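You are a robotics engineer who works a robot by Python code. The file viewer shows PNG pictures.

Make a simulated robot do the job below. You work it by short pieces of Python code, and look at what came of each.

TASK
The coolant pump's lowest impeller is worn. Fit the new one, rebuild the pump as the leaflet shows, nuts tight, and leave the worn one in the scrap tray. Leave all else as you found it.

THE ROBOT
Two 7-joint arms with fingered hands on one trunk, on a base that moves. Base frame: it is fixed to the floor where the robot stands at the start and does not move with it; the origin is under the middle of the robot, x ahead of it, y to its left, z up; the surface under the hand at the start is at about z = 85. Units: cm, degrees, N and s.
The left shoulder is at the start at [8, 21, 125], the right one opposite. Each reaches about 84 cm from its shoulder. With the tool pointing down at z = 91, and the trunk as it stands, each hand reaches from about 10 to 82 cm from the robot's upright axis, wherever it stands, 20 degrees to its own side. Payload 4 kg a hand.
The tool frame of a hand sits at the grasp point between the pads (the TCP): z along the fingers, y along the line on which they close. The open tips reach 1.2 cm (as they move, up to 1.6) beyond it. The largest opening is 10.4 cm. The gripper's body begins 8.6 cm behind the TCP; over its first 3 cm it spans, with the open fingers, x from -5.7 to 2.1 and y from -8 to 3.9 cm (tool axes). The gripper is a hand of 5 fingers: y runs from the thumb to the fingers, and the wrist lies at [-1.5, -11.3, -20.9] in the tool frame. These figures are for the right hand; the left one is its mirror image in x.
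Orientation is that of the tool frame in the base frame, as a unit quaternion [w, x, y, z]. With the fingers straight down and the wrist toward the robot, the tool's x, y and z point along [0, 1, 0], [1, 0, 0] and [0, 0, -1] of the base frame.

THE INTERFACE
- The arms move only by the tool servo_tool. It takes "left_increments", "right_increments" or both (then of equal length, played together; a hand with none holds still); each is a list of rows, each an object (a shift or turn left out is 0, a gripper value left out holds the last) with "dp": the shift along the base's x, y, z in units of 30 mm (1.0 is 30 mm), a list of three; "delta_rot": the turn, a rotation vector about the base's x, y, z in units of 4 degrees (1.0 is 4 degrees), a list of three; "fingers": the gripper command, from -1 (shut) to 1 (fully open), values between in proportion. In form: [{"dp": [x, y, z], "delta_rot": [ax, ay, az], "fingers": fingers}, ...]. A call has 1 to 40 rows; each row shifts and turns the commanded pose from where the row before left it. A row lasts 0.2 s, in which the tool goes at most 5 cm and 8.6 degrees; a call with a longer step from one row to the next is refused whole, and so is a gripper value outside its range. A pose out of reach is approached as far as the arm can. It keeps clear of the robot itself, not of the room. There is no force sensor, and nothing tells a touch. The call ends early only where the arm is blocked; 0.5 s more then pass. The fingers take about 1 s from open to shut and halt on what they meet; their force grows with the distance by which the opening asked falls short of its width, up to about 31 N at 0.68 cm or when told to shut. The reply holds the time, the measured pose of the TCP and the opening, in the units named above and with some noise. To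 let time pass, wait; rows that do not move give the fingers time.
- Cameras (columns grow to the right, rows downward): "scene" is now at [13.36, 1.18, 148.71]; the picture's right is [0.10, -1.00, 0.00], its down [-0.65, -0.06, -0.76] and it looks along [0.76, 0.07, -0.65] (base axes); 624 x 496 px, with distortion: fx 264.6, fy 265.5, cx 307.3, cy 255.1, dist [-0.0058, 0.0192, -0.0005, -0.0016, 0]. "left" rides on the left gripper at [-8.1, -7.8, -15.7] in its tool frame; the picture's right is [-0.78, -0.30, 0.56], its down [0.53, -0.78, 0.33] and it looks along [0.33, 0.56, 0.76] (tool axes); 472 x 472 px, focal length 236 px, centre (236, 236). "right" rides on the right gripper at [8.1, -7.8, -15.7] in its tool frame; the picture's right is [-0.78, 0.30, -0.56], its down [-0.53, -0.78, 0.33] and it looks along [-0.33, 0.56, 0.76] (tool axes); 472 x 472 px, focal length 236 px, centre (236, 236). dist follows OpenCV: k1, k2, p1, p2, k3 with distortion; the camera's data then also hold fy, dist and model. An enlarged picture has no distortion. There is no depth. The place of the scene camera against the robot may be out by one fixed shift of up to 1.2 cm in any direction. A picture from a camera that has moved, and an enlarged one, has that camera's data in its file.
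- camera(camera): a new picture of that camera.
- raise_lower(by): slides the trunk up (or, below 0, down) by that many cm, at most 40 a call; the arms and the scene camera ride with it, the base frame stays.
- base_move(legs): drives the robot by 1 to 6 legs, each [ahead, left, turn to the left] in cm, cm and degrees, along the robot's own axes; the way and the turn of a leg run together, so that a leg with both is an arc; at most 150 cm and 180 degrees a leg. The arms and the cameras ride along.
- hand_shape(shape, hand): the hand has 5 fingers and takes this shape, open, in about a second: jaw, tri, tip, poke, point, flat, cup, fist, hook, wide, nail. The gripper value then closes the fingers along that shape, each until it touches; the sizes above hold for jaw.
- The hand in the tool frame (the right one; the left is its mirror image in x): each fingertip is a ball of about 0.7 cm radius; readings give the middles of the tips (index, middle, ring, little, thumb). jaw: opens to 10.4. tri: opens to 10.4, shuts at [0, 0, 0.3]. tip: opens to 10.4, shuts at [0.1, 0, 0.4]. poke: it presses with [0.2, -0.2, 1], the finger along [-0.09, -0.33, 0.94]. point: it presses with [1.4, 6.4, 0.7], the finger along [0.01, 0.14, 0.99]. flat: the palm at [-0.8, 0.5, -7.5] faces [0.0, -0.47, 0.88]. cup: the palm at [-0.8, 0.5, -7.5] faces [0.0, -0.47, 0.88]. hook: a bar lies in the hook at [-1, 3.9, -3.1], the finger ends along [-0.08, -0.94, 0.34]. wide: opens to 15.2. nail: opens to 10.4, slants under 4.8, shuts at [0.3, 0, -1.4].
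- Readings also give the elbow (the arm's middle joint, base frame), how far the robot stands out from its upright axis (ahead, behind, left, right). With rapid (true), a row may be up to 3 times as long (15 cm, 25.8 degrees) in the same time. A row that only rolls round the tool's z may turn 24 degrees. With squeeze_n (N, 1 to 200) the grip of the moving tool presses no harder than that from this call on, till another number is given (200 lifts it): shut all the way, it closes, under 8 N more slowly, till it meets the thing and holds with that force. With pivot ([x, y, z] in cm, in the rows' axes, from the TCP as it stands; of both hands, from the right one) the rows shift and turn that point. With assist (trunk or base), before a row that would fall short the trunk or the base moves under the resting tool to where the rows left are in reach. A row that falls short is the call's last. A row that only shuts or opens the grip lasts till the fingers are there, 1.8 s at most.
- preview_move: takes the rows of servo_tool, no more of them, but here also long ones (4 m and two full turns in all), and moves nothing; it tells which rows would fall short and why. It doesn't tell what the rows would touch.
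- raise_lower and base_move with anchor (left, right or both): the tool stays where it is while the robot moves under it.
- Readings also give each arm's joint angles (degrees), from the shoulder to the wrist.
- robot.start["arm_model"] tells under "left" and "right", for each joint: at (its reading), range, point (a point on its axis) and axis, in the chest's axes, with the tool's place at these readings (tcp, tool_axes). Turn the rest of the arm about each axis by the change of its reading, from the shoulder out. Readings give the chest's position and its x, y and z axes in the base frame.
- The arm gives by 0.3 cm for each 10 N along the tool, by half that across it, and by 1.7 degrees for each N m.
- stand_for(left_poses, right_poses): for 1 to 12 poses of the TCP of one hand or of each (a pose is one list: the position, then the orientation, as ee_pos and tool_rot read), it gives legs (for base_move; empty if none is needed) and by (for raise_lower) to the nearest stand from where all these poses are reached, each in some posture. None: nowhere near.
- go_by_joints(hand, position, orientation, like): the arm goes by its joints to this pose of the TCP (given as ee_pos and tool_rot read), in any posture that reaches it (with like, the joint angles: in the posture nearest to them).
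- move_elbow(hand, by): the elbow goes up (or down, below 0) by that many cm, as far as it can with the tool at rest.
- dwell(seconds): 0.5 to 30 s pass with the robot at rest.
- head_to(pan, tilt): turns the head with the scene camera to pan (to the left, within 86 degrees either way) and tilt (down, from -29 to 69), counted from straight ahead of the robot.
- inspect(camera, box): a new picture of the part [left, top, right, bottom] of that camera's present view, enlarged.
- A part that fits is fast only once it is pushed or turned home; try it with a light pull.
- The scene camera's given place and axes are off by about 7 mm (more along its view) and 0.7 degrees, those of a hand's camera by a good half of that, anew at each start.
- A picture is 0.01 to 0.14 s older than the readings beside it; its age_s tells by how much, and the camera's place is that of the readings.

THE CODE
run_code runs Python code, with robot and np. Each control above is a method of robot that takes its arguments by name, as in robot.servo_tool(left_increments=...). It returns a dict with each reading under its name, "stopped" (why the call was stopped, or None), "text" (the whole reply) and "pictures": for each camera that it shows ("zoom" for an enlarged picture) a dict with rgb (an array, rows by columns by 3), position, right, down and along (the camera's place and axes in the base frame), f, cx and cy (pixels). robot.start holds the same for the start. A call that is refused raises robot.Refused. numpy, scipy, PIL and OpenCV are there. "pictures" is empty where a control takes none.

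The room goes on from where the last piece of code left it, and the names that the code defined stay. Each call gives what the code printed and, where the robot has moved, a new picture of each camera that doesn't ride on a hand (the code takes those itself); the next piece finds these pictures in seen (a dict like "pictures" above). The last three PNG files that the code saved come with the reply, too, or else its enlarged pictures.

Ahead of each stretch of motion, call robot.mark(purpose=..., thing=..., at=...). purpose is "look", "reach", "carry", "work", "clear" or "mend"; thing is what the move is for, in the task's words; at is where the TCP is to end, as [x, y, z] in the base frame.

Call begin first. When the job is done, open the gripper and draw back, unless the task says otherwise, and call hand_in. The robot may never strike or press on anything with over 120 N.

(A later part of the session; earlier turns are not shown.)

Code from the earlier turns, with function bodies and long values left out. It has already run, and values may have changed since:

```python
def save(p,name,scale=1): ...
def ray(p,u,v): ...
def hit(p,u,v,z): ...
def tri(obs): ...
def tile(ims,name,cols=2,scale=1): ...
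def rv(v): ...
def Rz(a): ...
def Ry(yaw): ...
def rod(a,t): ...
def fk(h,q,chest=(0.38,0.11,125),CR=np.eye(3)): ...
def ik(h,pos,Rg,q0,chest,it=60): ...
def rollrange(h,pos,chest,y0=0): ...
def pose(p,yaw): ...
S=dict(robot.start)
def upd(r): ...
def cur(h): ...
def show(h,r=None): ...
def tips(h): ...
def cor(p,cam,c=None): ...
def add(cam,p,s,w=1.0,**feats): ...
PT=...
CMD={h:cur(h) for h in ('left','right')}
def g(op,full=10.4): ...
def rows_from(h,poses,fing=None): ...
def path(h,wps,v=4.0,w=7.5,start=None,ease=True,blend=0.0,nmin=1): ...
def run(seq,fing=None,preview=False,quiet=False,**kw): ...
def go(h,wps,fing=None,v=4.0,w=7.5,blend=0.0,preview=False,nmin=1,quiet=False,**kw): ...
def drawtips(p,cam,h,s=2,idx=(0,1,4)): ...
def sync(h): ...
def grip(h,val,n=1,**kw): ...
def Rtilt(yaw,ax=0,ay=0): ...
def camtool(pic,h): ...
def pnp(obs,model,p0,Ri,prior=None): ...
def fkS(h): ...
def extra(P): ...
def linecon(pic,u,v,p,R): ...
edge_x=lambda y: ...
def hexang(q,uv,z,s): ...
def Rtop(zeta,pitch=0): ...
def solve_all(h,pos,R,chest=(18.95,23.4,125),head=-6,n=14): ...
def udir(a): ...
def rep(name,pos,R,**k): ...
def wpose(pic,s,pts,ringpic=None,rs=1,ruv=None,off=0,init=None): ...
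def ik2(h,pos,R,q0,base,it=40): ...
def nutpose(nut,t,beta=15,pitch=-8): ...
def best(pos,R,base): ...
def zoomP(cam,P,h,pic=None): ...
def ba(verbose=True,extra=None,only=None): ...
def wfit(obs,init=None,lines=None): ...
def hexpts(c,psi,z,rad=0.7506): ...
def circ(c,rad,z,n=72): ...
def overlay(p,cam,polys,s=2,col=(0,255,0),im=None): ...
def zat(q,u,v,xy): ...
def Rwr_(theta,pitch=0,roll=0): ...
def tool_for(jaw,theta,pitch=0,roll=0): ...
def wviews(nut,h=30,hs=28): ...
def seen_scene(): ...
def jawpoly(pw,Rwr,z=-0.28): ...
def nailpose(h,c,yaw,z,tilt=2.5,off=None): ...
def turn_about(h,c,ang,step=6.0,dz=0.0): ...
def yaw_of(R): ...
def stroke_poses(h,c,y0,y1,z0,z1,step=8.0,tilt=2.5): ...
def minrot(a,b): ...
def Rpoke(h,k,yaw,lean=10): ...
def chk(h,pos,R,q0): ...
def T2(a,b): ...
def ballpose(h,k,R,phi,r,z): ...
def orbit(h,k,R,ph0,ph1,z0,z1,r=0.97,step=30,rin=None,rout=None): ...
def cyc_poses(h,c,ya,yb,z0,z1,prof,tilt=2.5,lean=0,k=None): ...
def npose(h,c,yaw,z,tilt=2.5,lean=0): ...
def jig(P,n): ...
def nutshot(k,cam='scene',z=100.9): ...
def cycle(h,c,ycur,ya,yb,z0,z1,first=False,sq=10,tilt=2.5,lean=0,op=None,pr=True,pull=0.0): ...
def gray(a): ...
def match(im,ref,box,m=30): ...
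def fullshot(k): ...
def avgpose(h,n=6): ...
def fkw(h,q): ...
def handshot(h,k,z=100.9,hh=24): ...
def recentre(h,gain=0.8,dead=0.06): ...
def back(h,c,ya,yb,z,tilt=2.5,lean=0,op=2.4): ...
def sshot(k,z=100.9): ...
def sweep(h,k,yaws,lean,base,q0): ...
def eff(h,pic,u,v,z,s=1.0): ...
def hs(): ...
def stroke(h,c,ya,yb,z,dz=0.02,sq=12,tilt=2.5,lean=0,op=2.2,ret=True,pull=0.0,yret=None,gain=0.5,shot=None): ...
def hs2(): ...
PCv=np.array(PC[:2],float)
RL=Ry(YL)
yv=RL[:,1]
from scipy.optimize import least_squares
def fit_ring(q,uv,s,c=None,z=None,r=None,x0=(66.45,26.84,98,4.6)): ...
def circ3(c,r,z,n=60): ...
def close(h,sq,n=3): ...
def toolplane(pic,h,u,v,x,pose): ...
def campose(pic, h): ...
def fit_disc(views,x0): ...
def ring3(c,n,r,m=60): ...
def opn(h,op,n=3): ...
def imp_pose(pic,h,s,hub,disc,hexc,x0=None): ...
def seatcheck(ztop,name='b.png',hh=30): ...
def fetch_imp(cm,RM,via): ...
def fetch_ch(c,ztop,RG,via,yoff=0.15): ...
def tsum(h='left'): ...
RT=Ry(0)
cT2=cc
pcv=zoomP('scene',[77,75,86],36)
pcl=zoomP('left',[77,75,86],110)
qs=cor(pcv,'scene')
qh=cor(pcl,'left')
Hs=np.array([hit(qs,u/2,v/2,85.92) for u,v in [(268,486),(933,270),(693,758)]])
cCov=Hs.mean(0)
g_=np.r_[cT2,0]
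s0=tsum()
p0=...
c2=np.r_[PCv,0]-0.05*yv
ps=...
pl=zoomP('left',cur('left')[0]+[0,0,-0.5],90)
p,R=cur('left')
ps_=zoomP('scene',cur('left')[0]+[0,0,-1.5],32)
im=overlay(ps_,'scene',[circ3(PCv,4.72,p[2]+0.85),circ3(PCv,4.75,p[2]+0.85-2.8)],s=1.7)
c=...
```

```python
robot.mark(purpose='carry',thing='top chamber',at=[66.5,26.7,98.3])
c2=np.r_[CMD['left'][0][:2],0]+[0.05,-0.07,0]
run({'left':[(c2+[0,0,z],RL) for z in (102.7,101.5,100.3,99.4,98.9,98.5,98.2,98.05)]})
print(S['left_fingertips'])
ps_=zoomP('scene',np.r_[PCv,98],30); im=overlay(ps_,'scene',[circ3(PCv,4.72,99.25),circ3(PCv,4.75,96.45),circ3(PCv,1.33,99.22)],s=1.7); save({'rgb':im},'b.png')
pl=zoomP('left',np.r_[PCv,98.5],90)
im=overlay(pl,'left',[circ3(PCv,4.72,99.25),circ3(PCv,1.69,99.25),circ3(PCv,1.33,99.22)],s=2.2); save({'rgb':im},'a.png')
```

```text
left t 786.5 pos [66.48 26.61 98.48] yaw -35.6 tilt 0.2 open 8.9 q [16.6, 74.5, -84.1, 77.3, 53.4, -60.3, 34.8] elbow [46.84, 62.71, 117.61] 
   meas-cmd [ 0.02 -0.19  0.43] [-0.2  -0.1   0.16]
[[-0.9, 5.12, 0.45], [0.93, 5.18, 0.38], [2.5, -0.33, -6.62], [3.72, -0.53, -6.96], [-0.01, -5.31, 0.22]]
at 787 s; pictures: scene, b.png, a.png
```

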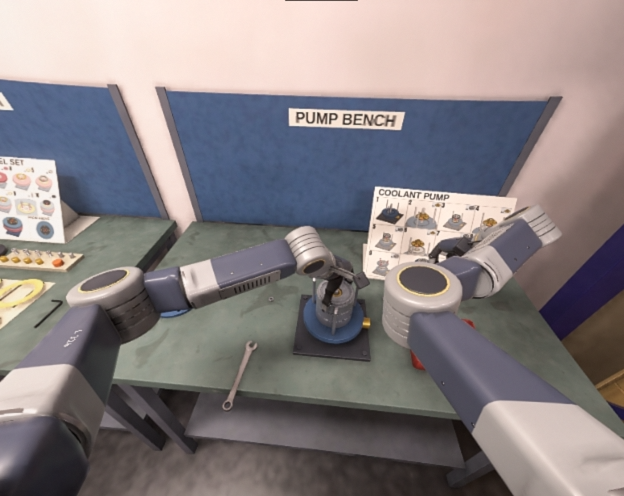

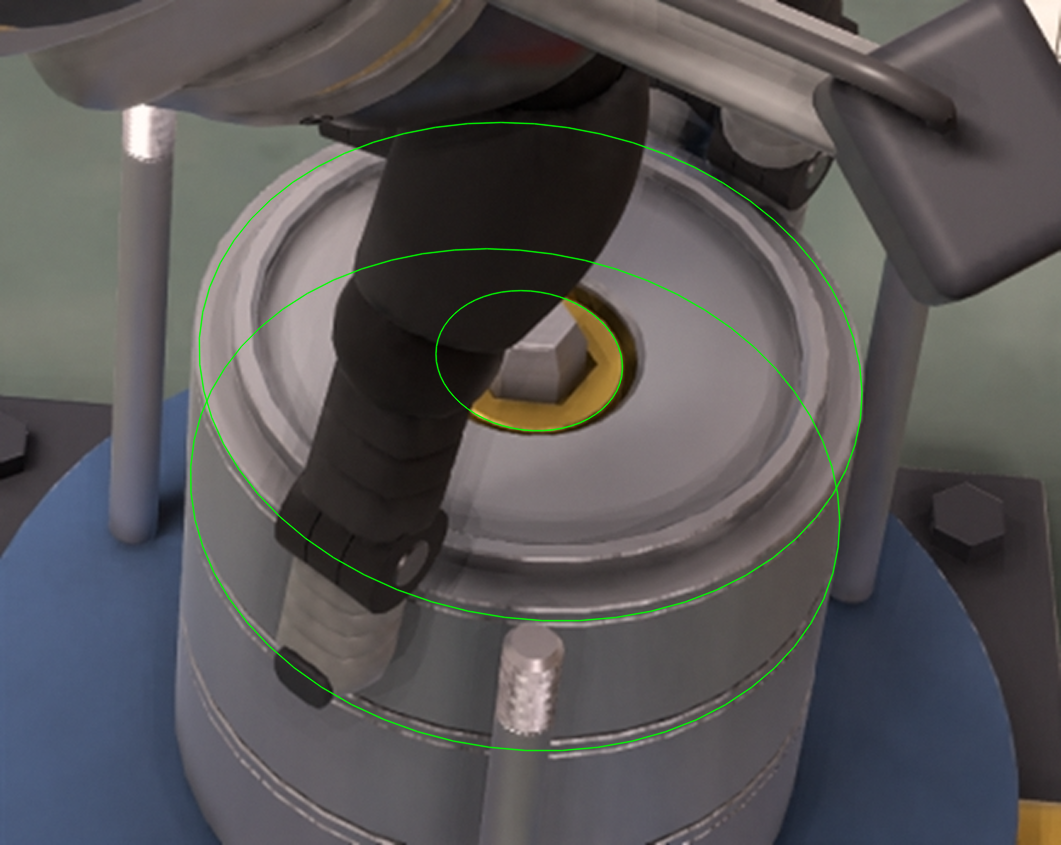

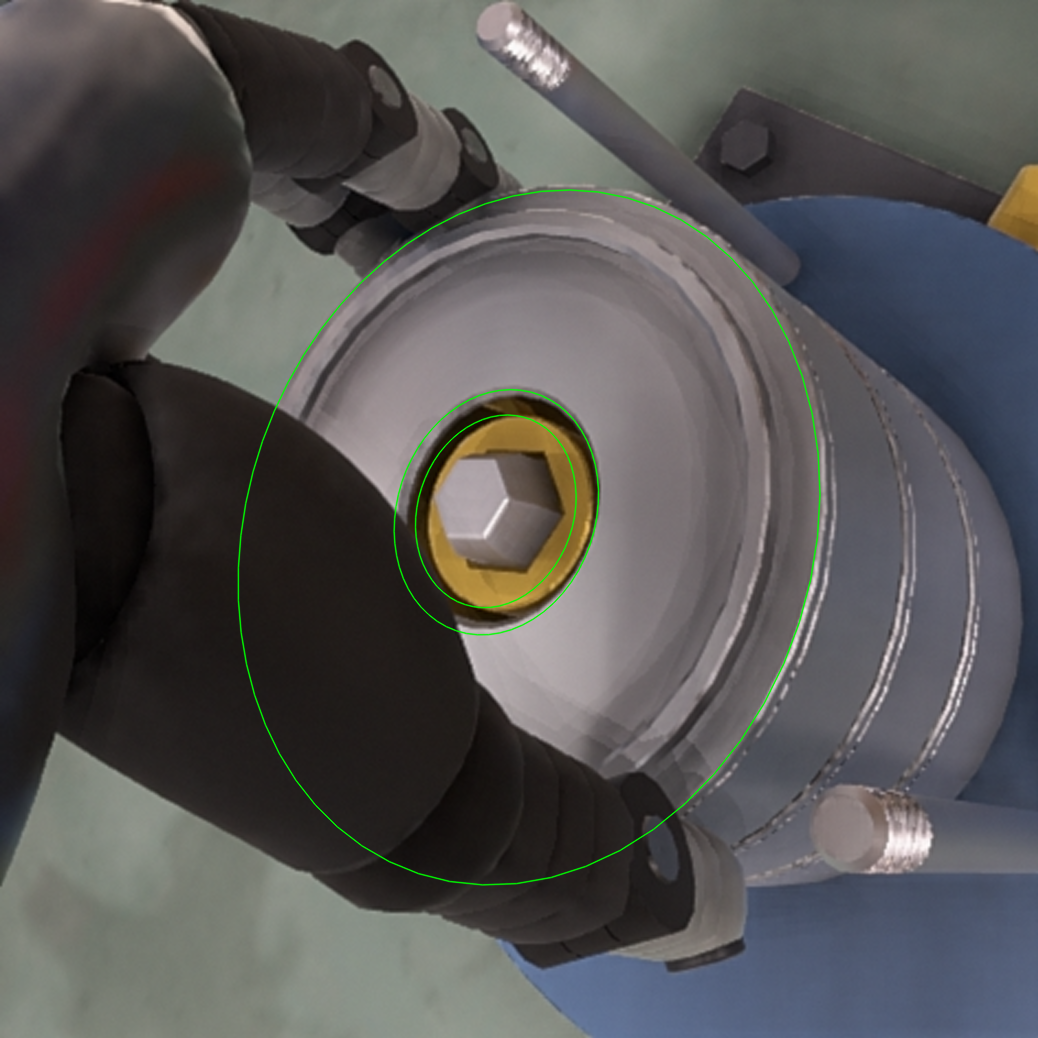

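```python
robot.mark(purpose='clear',thing='top chamber',at=[66.5,26.7,104])
run({'left':[(c2+[0,0,98.4],RL)]*5},{'left':1.0},quiet=True); print(S['left_fingertips'])
assert S['left_fingertips'][4][1]<-5.7
RC=Ry(-1.9); cv_=np.array([77.15,74.9,0])
robot.mark(purpose='reach',thing='cover',at=[77.2,74.9,87.5])
ps=path('left',[(c2+[0,0,104.5],RL),(np.array([69,40,105.]),Ry(-28)),(cv_+[-0.5,-4,96.5],Ry(-4)),(cv_+[0,0,91.5],RC)],v=4.4,w=6,blend=0.9)
r=run({'left':ps},preview=True)
run({'left':ps})
pl=zoomP('left',cv_+[0,0,86.5],130)
HH=lambda c,a0,z:[circ3(np.array(c[:2])+6.6*np.array([np.cos(np.radians(a0+120*k)),np.sin(np.radians(a0+120*k))]),0.625,z) for k in range(3)]
im=overlay(pl,'left',[circ3(cv_,4.55,88.22),circ3(cv_,8.3,85.92),circ3(cv_,0.3,88.22)]+HH(cv_,88.1,85.92),s=2.2); save({'rgb':im},'a.png')
seatcheck(99.25)
```

```text
[[-0.95, 5.92, 0.22], [0.92, 5.89, 0.43], [2.51, -0.72, -5.57], [3.58, -0.77, -6.22], [0.01, -6.01, 0.26]]
15 rows: every row is in reach
left fingertips at the last pose, as now bent (base frame): [[83.0, 73.7, 91.1], [83.1, 75.5, 90.9], [76.5, 77.3, 96.9], [76.5, 78.4, 97.5], [71.2, 75.0, 91.1]]
left t 792.8 pos [77.17 74.82 91.25] yaw -1.6 tilt 0.5 open 10.15 q [55.5, 68.5, -78.4, 49.4, 68.5, -47.6, -3.9] elbow [35.72, 77.77, 114.43] 
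   meas-cmd [ 0.02 -0.08 -0.25] [0.33 0.32 0.28]
at 793 s; pictures: scene, a.png, b.png
```

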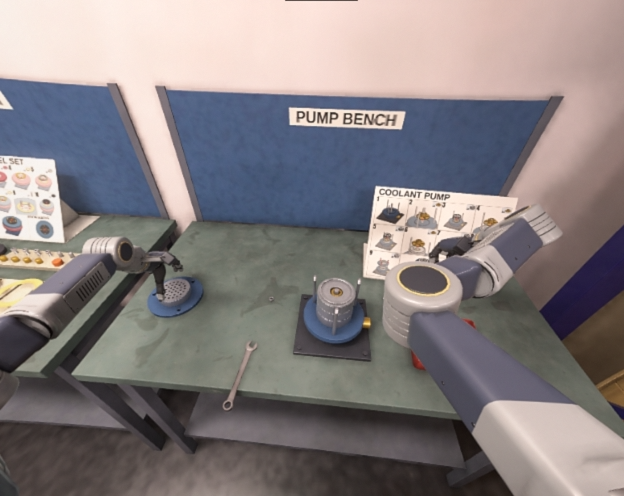

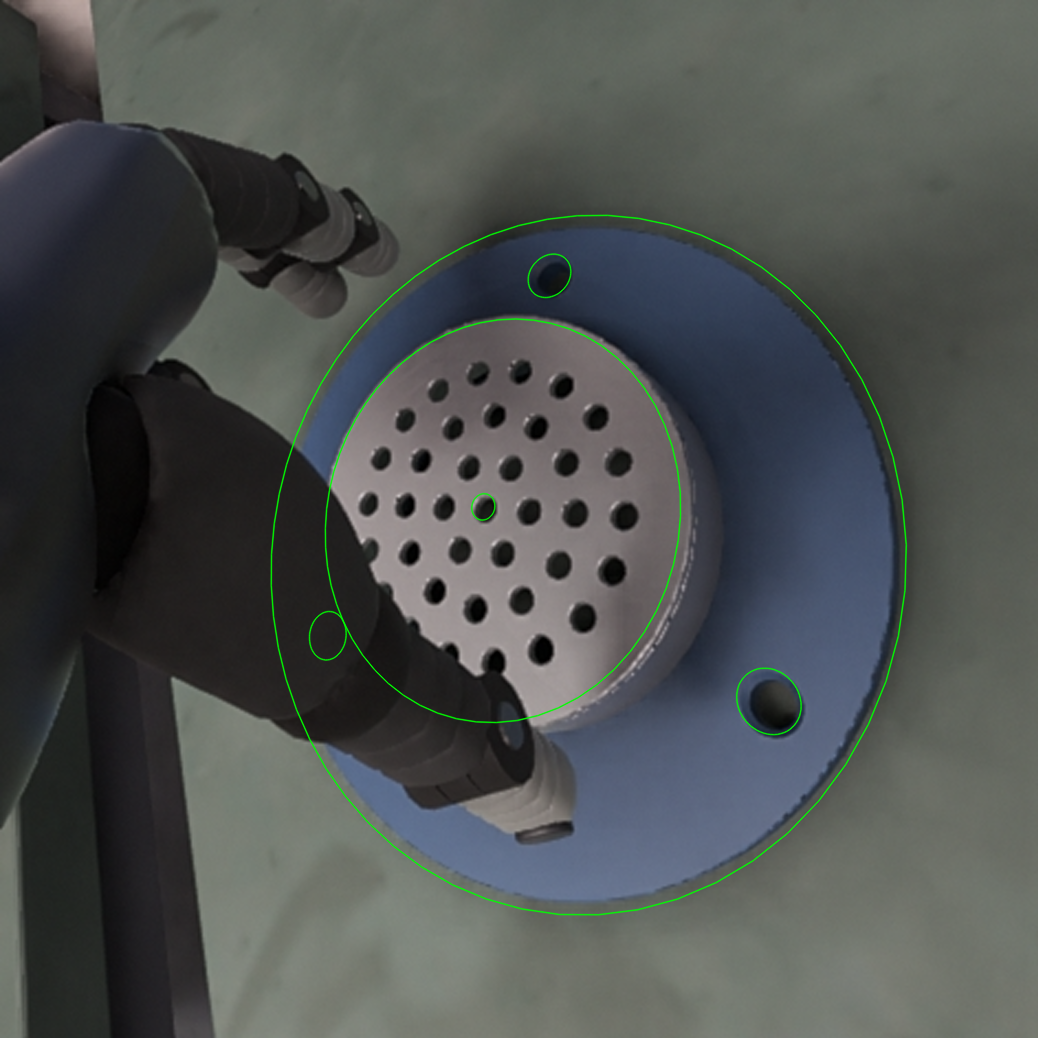

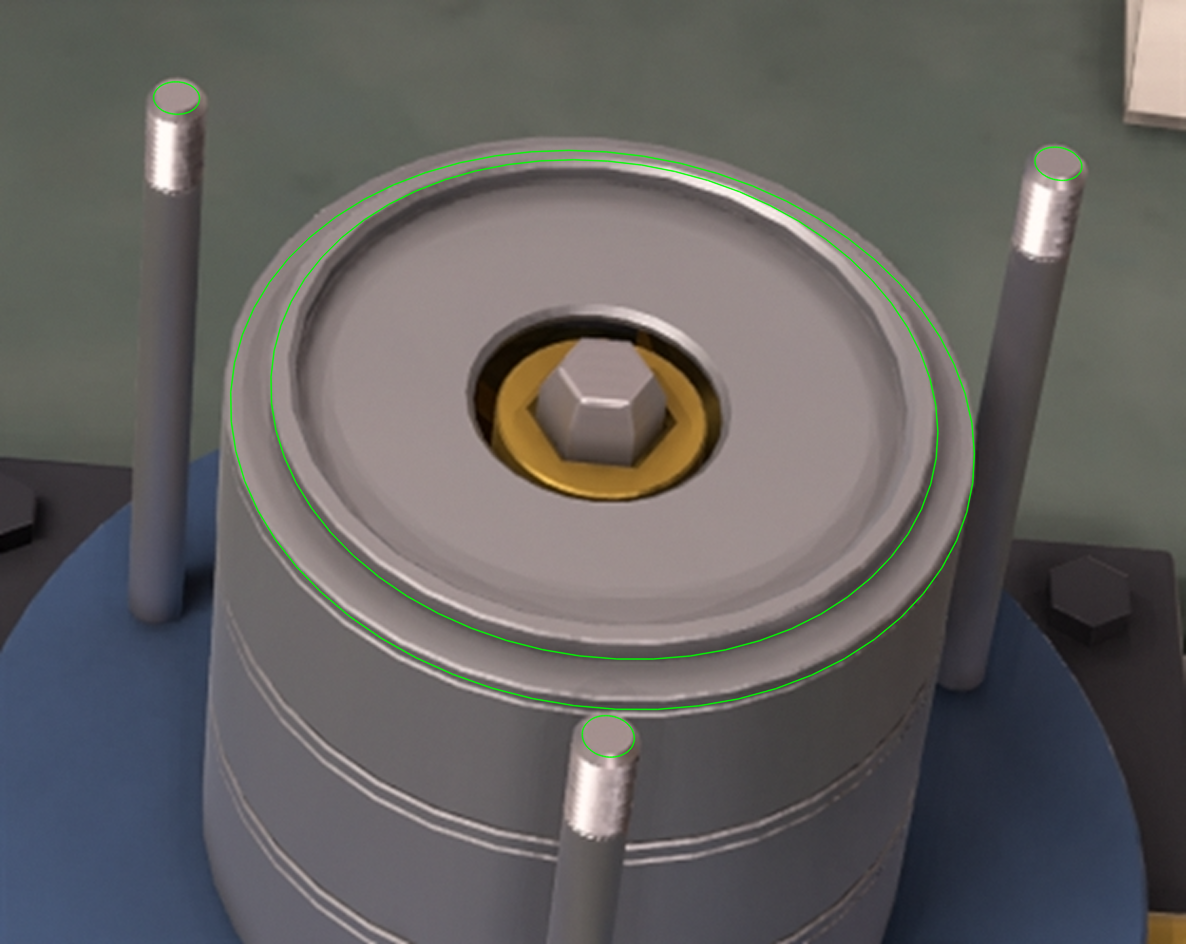

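```python
robot.mark(purpose='reach',thing='cover',at=[77.1,74.9,87.55])
recentre('left',0.9,0)
g_=np.array([77.12,74.87,0])
run({'left':[(g_+[0,0,87.6+d],RC) for d in (2.6,1.4,0.6,0.15,0)]})
close('left',28,7); print(S['left_opening'],S['left_fingertips'],cur('left')[0]-CMD['left'][0])
s0=tsum()
if S['left_fingertips'][4][1]>-5.42:
    robot.mark(purpose='carry',thing='cover',at=[66.5,26.8,105])
    p0,_=CMD['left']
    run({'left':[(p0+[0,0,d],RC) for d in (0.12,0.4,0.9,1.6)]},quiet=True); print(S['left_opening'],S['left_fingertips'],s0,tsum())
p,R=cur('left'); print(p)
pl=zoomP('left',p+[0,0,-1],130)
im=overlay(pl,'left',[circ3(p,4.7,p[2]+0.67),circ3(p,8.0,p[2]+0.67-2.3),circ3(p,0.3,p[2]+0.67)]+HH(p,88.1,p[2]+0.67-2.3),s=2.2); save({'rgb':im},'a.png')
ps_=zoomP('scene',p+[0,0,-1.5],36); im=overlay(ps_,'scene',[circ3(p,4.7,p[2]+0.67),circ3(p,8.0,p[2]+0.67-2.3),circ3(p,0.3,p[2]+0.67)]+HH(p,88.1,p[2]+0.67-2.3),s=1.7); save({'rgb':im},'b.png')
```

```text
left t 794.1 pos [77.24 74.85 87.62] yaw -1.6 tilt 0.3 open 10.15 q [53.6, 65.1, -77.9, 45.0, 68.1, -43.8, -7.1] elbow [35.73, 76.47, 113.17] 
   meas-cmd [ 0.12 -0.02  0.02] [0.25 0.24 0.28]
8.92 [[-0.85, 4.97, 0.35], [0.92, 4.99, 0.36], [2.42, -0.54, -6.53], [3.6, -0.64, -6.98], [-0.07, -5.23, 0.35]] [ 0.08 -0.01  0.04]
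8.93 [[-0.85, 4.97, 0.35], [0.92, 4.99, 0.36], [2.52, -0.37, -6.57], [3.72, -0.6, -7.14], [-0.07, -5.23, 0.35]] 10.21 10.21
[77.04 74.83 89.14]
at 798 s; pictures: scene, a.png, b.png
```

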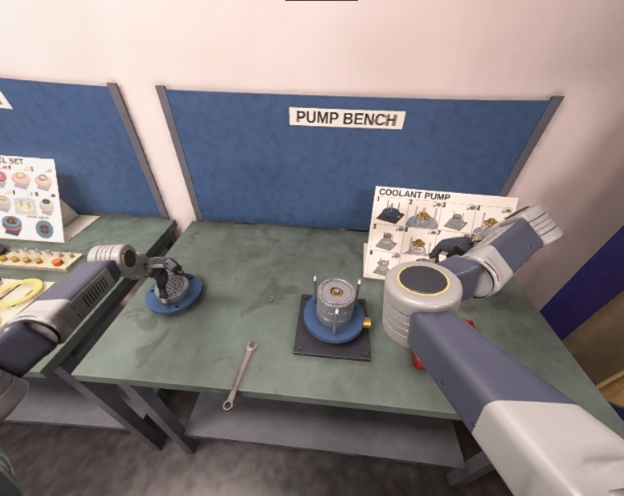

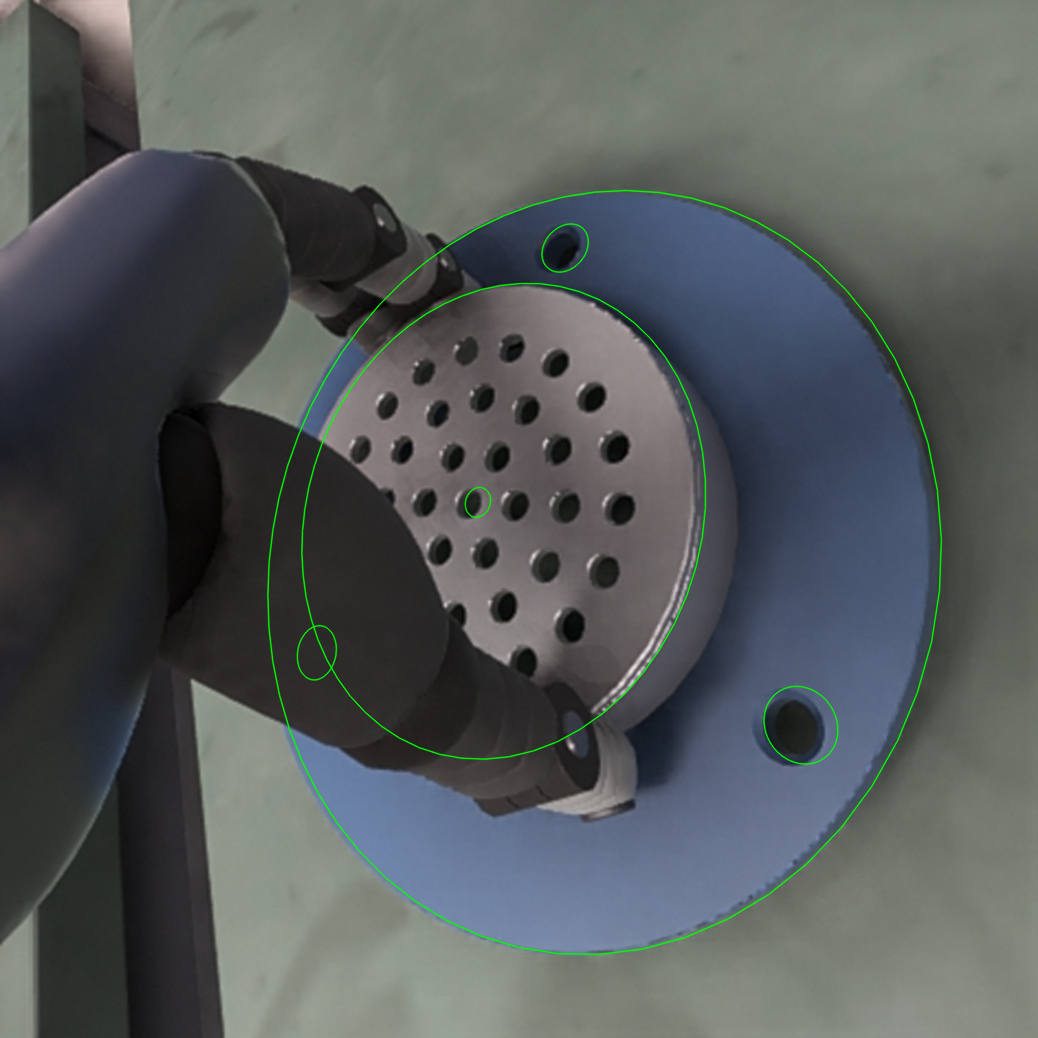

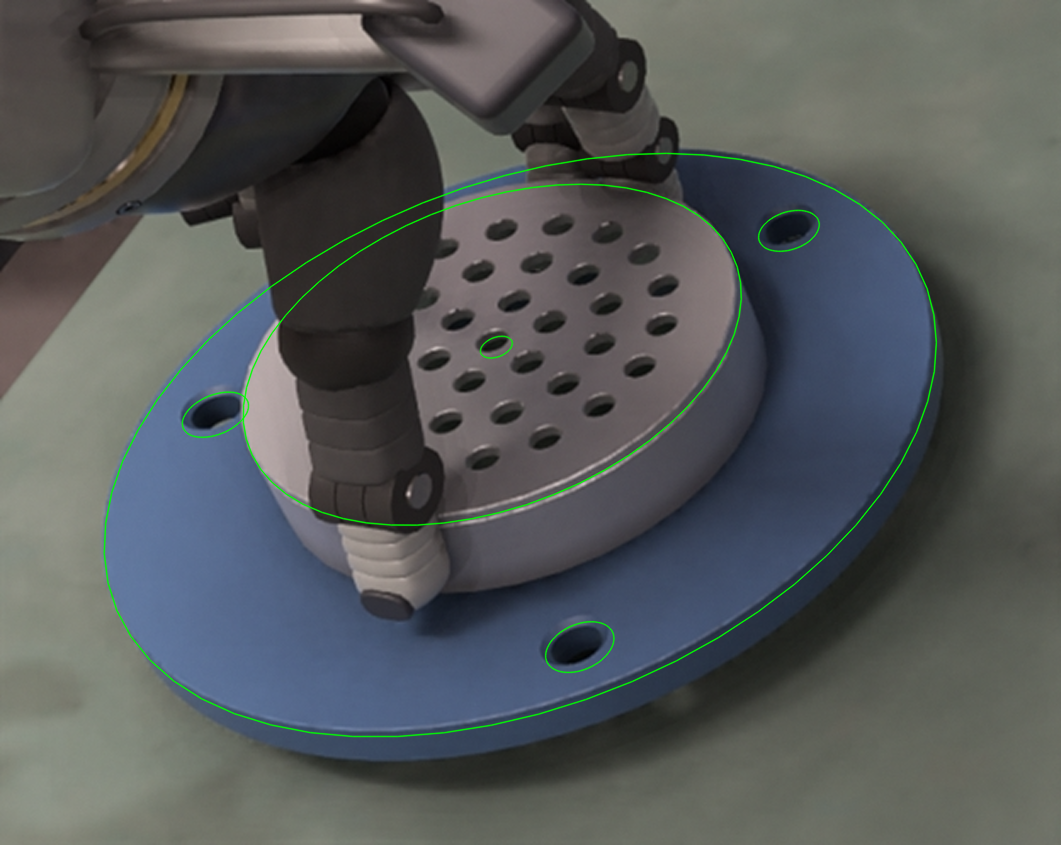

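```python
robot.mark(purpose='carry',thing='cover',at=[66.5,26.8,104.6])
c2=np.r_[PCv,0]+0.05*yv
ps=path('left',[(p0+[0,0,6.5],RC),(np.array([73,60,102.]),Ry(-14)),(np.array([69.5,44,106.3]),Ry(-27)),(c2+[0,0,106.3],RL),(c2+[0,0,104.6],RL)],v=3.2,w=5,blend=1.0)
run({'left':ps}); print(S['left_opening'],S['left_fingertips'])
p,R=cur('left')
pl=zoomP('left',p+[0,0,-1.5],130)
rods=[circ3(PT[k],0.3,101.07) for k in 'ABC']
im=overlay(pl,'left',[circ3(PCv,4.7,p[2]+0.7),circ3(PCv,8.0,p[2]+0.7-2.3),circ3(PCv,0.3,p[2]+0.7)]+HH(PCv,54.2,p[2]+0.7-2.3),s=2.2); save({'rgb':im},'a.png')
ps_=zoomP('scene',p+[0,0,-2.5],42); im=overlay(ps_,'scene',[circ3(PCv,4.7,p[2]+0.7),circ3(PCv,8.0,p[2]+0.7-2.3),circ3(PCv,0.3,p[2]+0.7)]+HH(PCv,54.2,p[2]+0.7-2.3),s=2); save({'rgb':im},'b.png')
```

```text
left t 802.8 pos [ 66.46  26.75 104.7 ] yaw -35.5 tilt 0.1 open 8.98 q [16.5, 81.8, -80.2, 79.1, 59.8, -66.5, 34.4] elbow [47.78, 62.89, 121.04] 
   meas-cmd [-0.03 -0.06  0.1 ] [-0.05  0.1   0.31]
8.98 [[-0.85, 4.97, 0.35], [0.84, 4.97, 0.5], [2.52, -0.37, -6.57], [3.72, -0.6, -7.14], [0.03, -5.29, 0.28]]
at 803 s; pictures: scene, a.png, b.png
```

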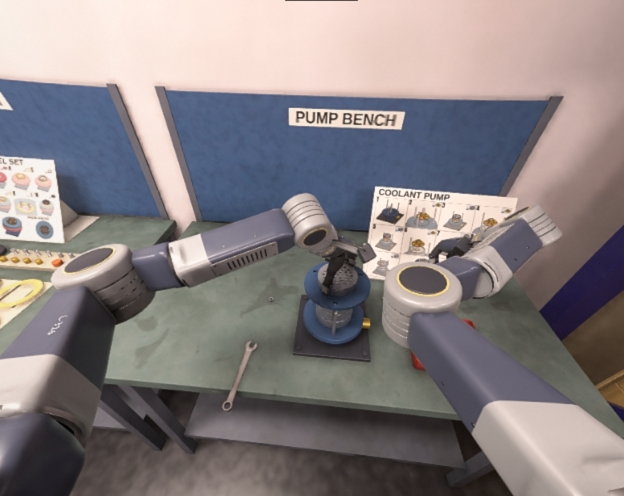

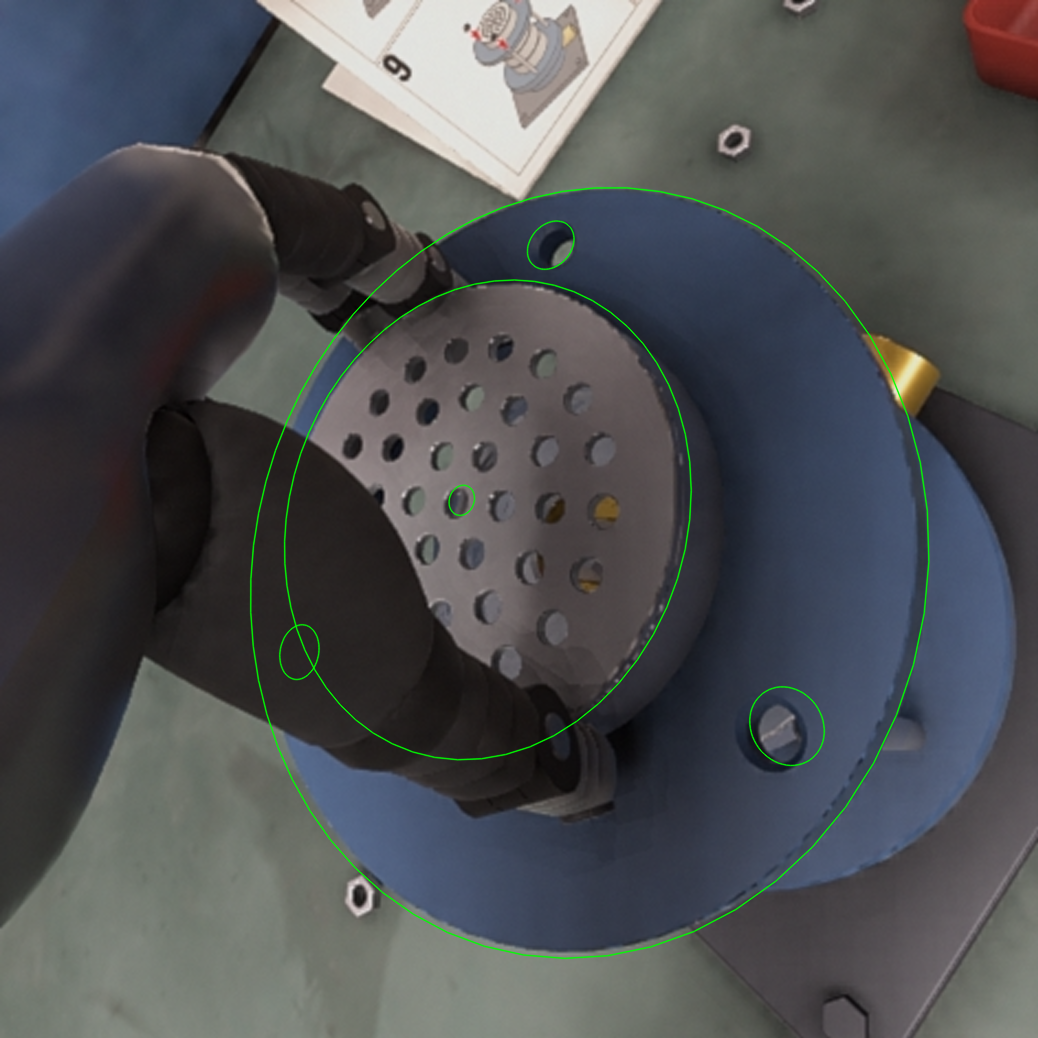

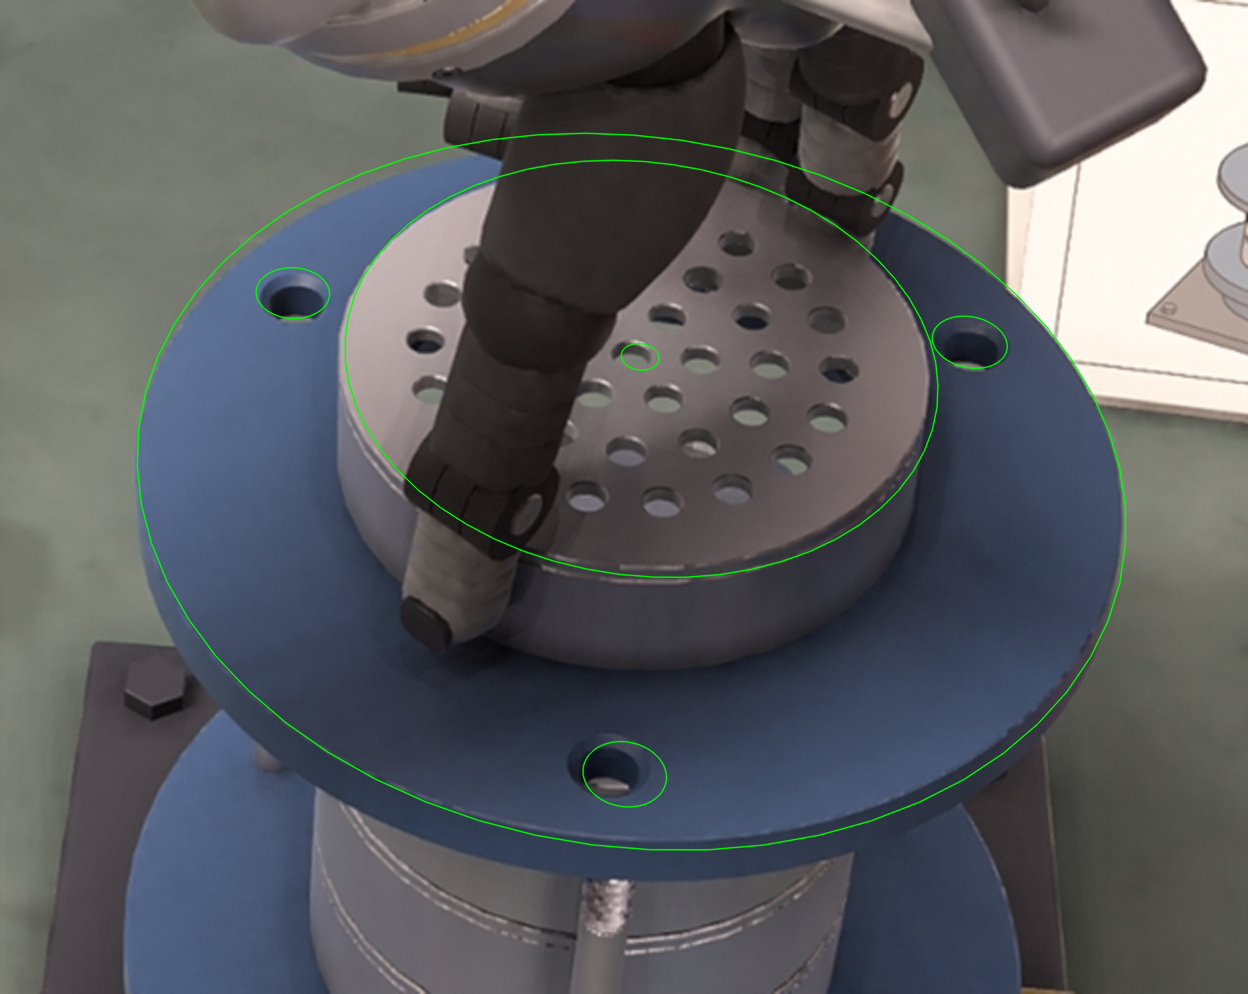

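```python
def cover_fit(obsS,obsH,qs,qh,x0):
    M={k:np.r_[6.6*np.cos(np.radians(a)),6.6*np.sin(np.radians(a)),0] for k,a in zip('ABC',(174.2,-65.8,54.2))}; M['O']=np.array([0,0,2.3])
    def pts(x): Rm=rv(np.radians(x[3:6])); return {k:x[:3]+Rm@v for k,v in M.items()}
    def f(x):
        P=pts(x); out=[]
        for q,obs,dd in ((qs,obsS,np.zeros(3)),(qh,obsH,x[6:9])):
            for k,(u,v) in obs.items():
                d=ray(q,u,v); out+=list(np.cross(P[k]-q['position']-dd,d)/0.04)
        return out+list(x[6:9]/0.12)
    o=least_squares(f,np.r_[x0,0,0,0,0,0,0]); P=pts(o.x)
    print('pose',o.x.round(2),'rms',np.sqrt(np.mean(o.fun**2)).round(2))
    for k in 'ABC': print(k,P[k].round(2),(P[k][:2]-np.array(PT[k][:2])).round(2))
    return o.x
sS=lambda d,s:{k:(v[0]/s,v[1]/s) for k,v in d.items()}
x=cover_fit(sS({'C':(294,296),'B':(969,344),'A':(610,766),'O':(632,354)},2),sS({'B':(551,246),'A':(773,731),'O':(458,501)},2.2),cor(ps_,'scene'),cor(pl,'left'),np.r_[PCv,103])
print(PT,PCv)
```

```text
pose [ 66.61  26.89 102.95  -1.16   1.11  -1.26   0.01   0.01   0.01] rms 0.18
A [ 60.07  27.7  103.06] [0.18 0.2 ]
B [ 69.19  20.81 103.02] [ 0.03 -0.01]
C [ 70.59  32.16 102.77] [ 0.28 -0.03]
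{'A': array([ 59.89,  27.51, 101.07]), 'B': array([ 69.15,  20.82, 101.07]), 'C': array([ 70.31,  32.19, 101.07]), 'S': array([ 66.46,  26.84, 102.5 ]), 'ring': array([92.49, 47.41, 85.92]), 'n13': array([89.21, 35.99, 85.51]), 'bFL': array([58.9 , 36.15, 86.65]), 'bBR': array([74.06, 17.51, 86.65]), 'bBL': array([75.83, 34.42, 86.66]), 'j1': array([89.18, 33.31, 85.56]), 'j2': array([87.85, 33.33, 85.56]), 't1': array([103.23,  41.61,  85.1 ]), 'f1i': array([93.29, 41.22, 92.74]), 'f1m': array([93.8 , 42.9 , 92.75]), 'f1t': array([89.29, 43.22, 92.71]), 'f2i': array([93.18, 41.82, 89.77]), 'f2t': array([88.96, 43.04, 89.79]), 'G': array([91.13, 42.73, 85.63]), 'f3i': array([96.07, 44.15, 87.46]), 'f3m': array([97.15, 45.62, 87.38]), 'f3t': array([92.6 , 47.5 , 87.13]), 'ring2': array([94.47, 46.38, 86.07]), 'n13e': array([57.32, 64.71, 85.48]), 'j1e': array([59.87, 63.91, 85.53]), 'j2e': array([59.46, 62.64, 85.51]), 'Ge': array([51.5 , 68.63, 85.42]), 'bFR': array([57.14, 19.26, 86.65]), 'j2f': array([59.45, 63.25, 85.59]), 'j1f': array([58.75, 62.1 , 85.58]), 'rf': array([44.95, 66.67, 85.63])} [66.45 26.84]
at 803 s; pictures: none, as the robot has not moved
```

```python
robot.mark(purpose='carry',thing='cover',at=[66.3,26.8,101.9])
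p0,R0_=CMD['left']; Rc=rv(-np.radians(x[3:6])); Rn=Rc@R0_
offc=Rc@(p0-x[:3])      # commanded TCP relative to flange top centre
cp=lambda zt:(np.r_[PCv,zt]+offc,Rn)
print(offc)
run({'left':[cp(z) for z in (102.7,102.35,102.1,101.85,101.6,101.3,101.0)]})
print(S['left_fingertips'])
p,R=cur('left')
ps_=zoomP('scene',np.r_[PCv,100.5],42); im=overlay(ps_,'scene',[circ3(PCv,8.0,101.0),circ3(PCv,0.3,103.3)]+HH(PCv,54.2,101.0),s=2); save({'rgb':im},'b.png')
```

```text
[-0.15 -0.12  1.65]
left t 804.7 pos [ 66.24  26.64 102.65] yaw -34.6 tilt 1.4 open 8.98 q [16.1, 79.8, -82.3, 79.9, 55.7, -65.7, 37.2] elbow [47.93, 62.23, 120.63] 
   meas-cmd [-0.05 -0.08  0.  ] [ 0.02  0.3  -0.02]
[[-0.85, 4.97, 0.35], [0.89, 5.0, 0.52], [2.52, -0.37, -6.57], [3.72, -0.6, -7.14], [0.03, -5.1, 0.35]]
at 805 s; pictures: scene, b.png
```

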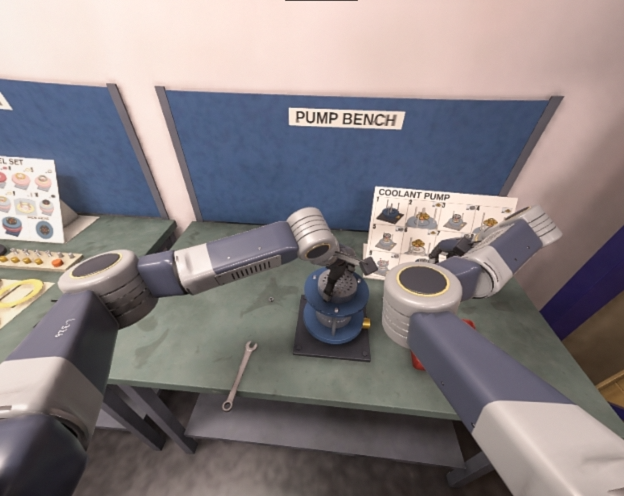

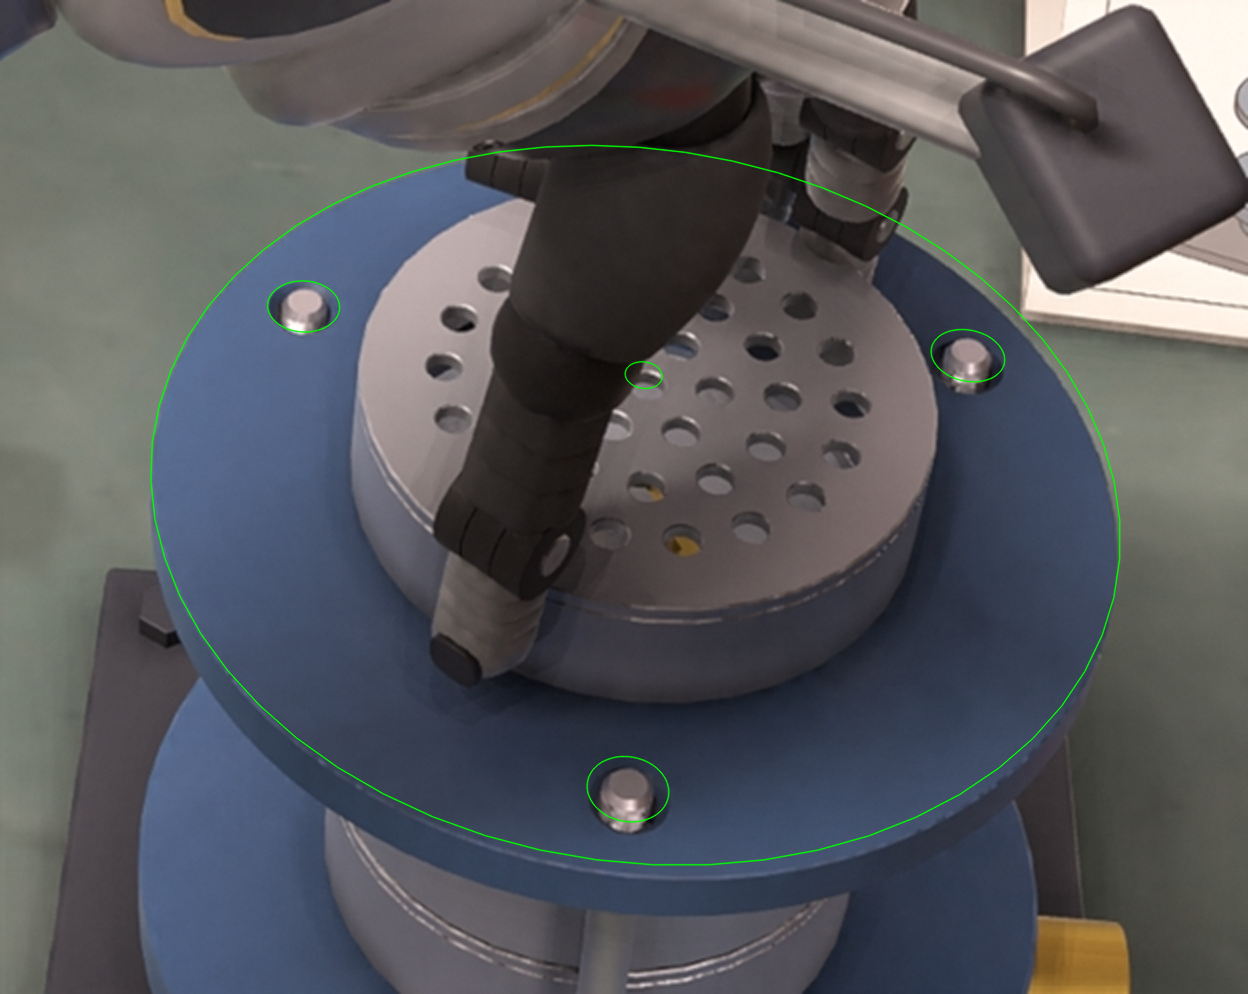

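```python
robot.mark(purpose='work',thing='cover',at=[66.3,26.8,101.7])
Rh=Rz(1.26)@RL
ph=np.r_[PCv,0]+np.array([-0.1,-0.05,1.68])
run({'left':[(ph+[0,0,z],Rh) for z in (100.65,100.35,100.1,99.85)]})
print(S['left_fingertips'])
ps_=zoomP('scene',np.r_[PCv,100],42); im=overlay(ps_,'scene',[circ3(PCv,8.0,100.2),circ3(PCv,0.3,102.5)]+HH(PCv,54.2,100.2),s=2); save({'rgb':im},'b.png')
```

```text
left t 805.8 pos [ 66.33  26.59 102.08] yaw -34.7 tilt 0.8 open 8.89 q [17.0, 79.3, -82.8, 79.8, 56.4, -63.5, 36.9] elbow [47.38, 63.14, 120.04] 
   meas-cmd [-0.02 -0.2   0.55] [-0.6  -0.58 -0.18]
[[-0.85, 4.97, 0.35], [0.89, 5.0, 0.52], [2.52, -0.37, -6.57], [3.72, -0.6, -7.14], [-0.15, -5.28, 0.33]]
at 806 s; pictures: scene, b.png
```

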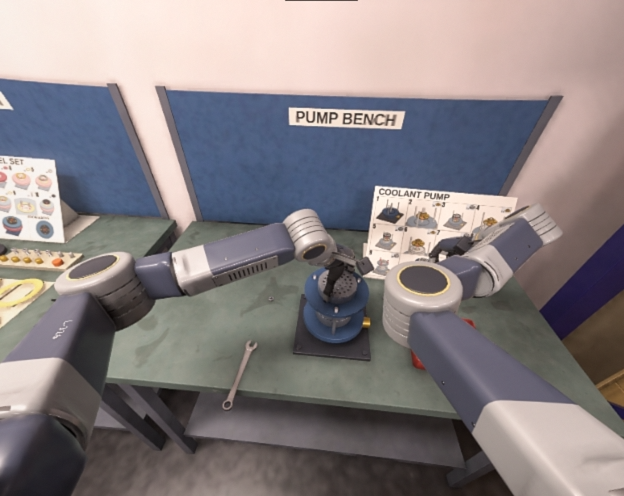

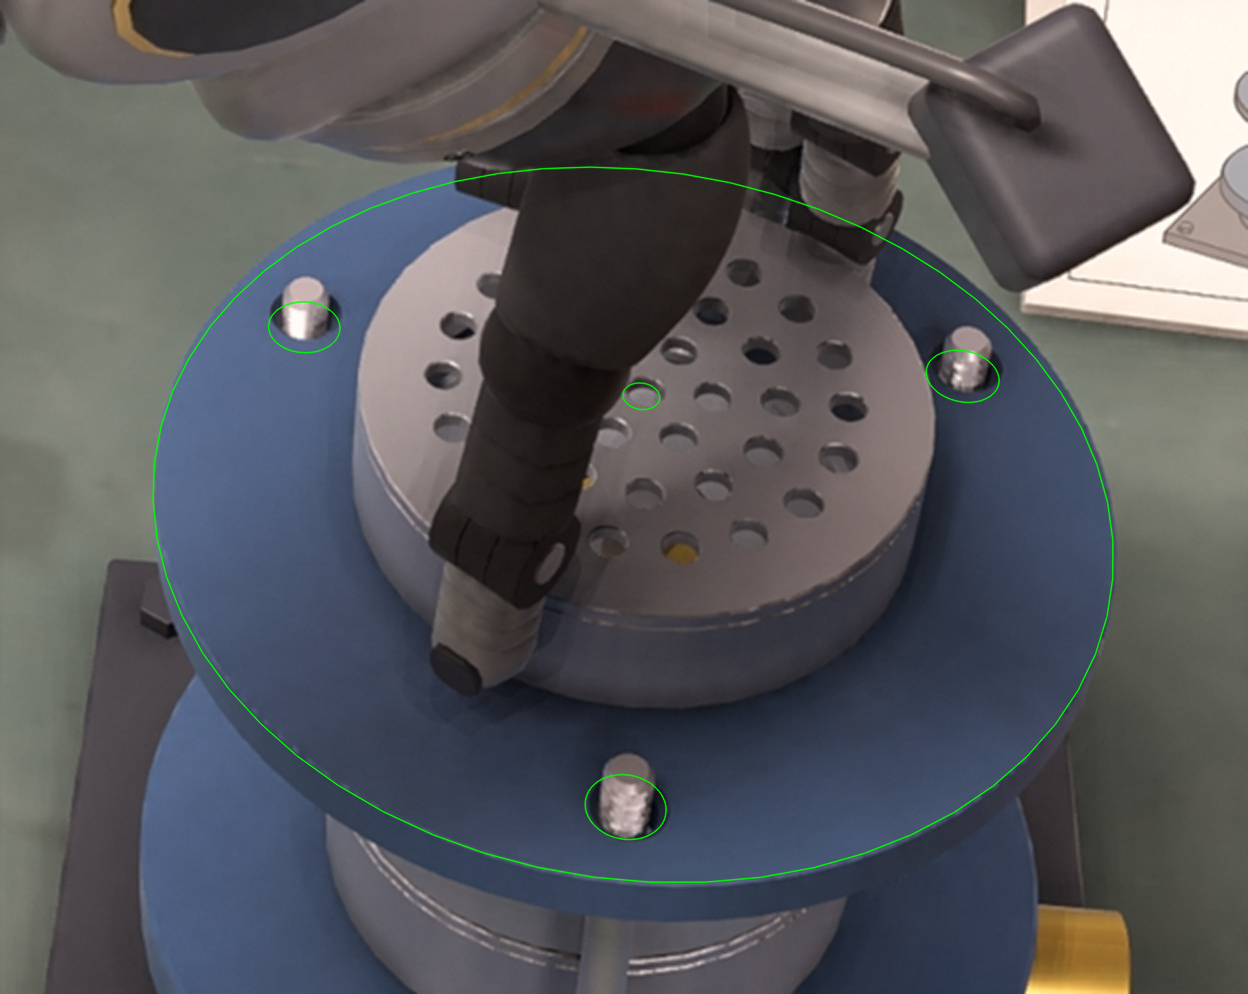

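```python
ims=[]
for k in 'ABC':
    z_=zoomP('scene',np.r_[PT[k][:2],100.5],10)
    ims.append(overlay(z_,'scene',[circ3(PT[k],0.3,101.07),circ3(PT[k],0.625,100.2)],s=1)[100:400,160:460])
for k in 'AB':
    z_=zoomP('left',np.r_[PT[k][:2],100.5],20)
    ims.append(overlay(z_,'left',[circ3(PT[k],0.3,101.07),circ3(PT[k],0.625,100.2)],s=1)[86:386,86:386])
tile(ims,'a.png',cols=3,scale=1.5)
pr=zoomP('right',np.r_[PCv,98],70); save(pr,'b.png',2)
```

```text
at 806 s; pictures: a.png, b.png
```

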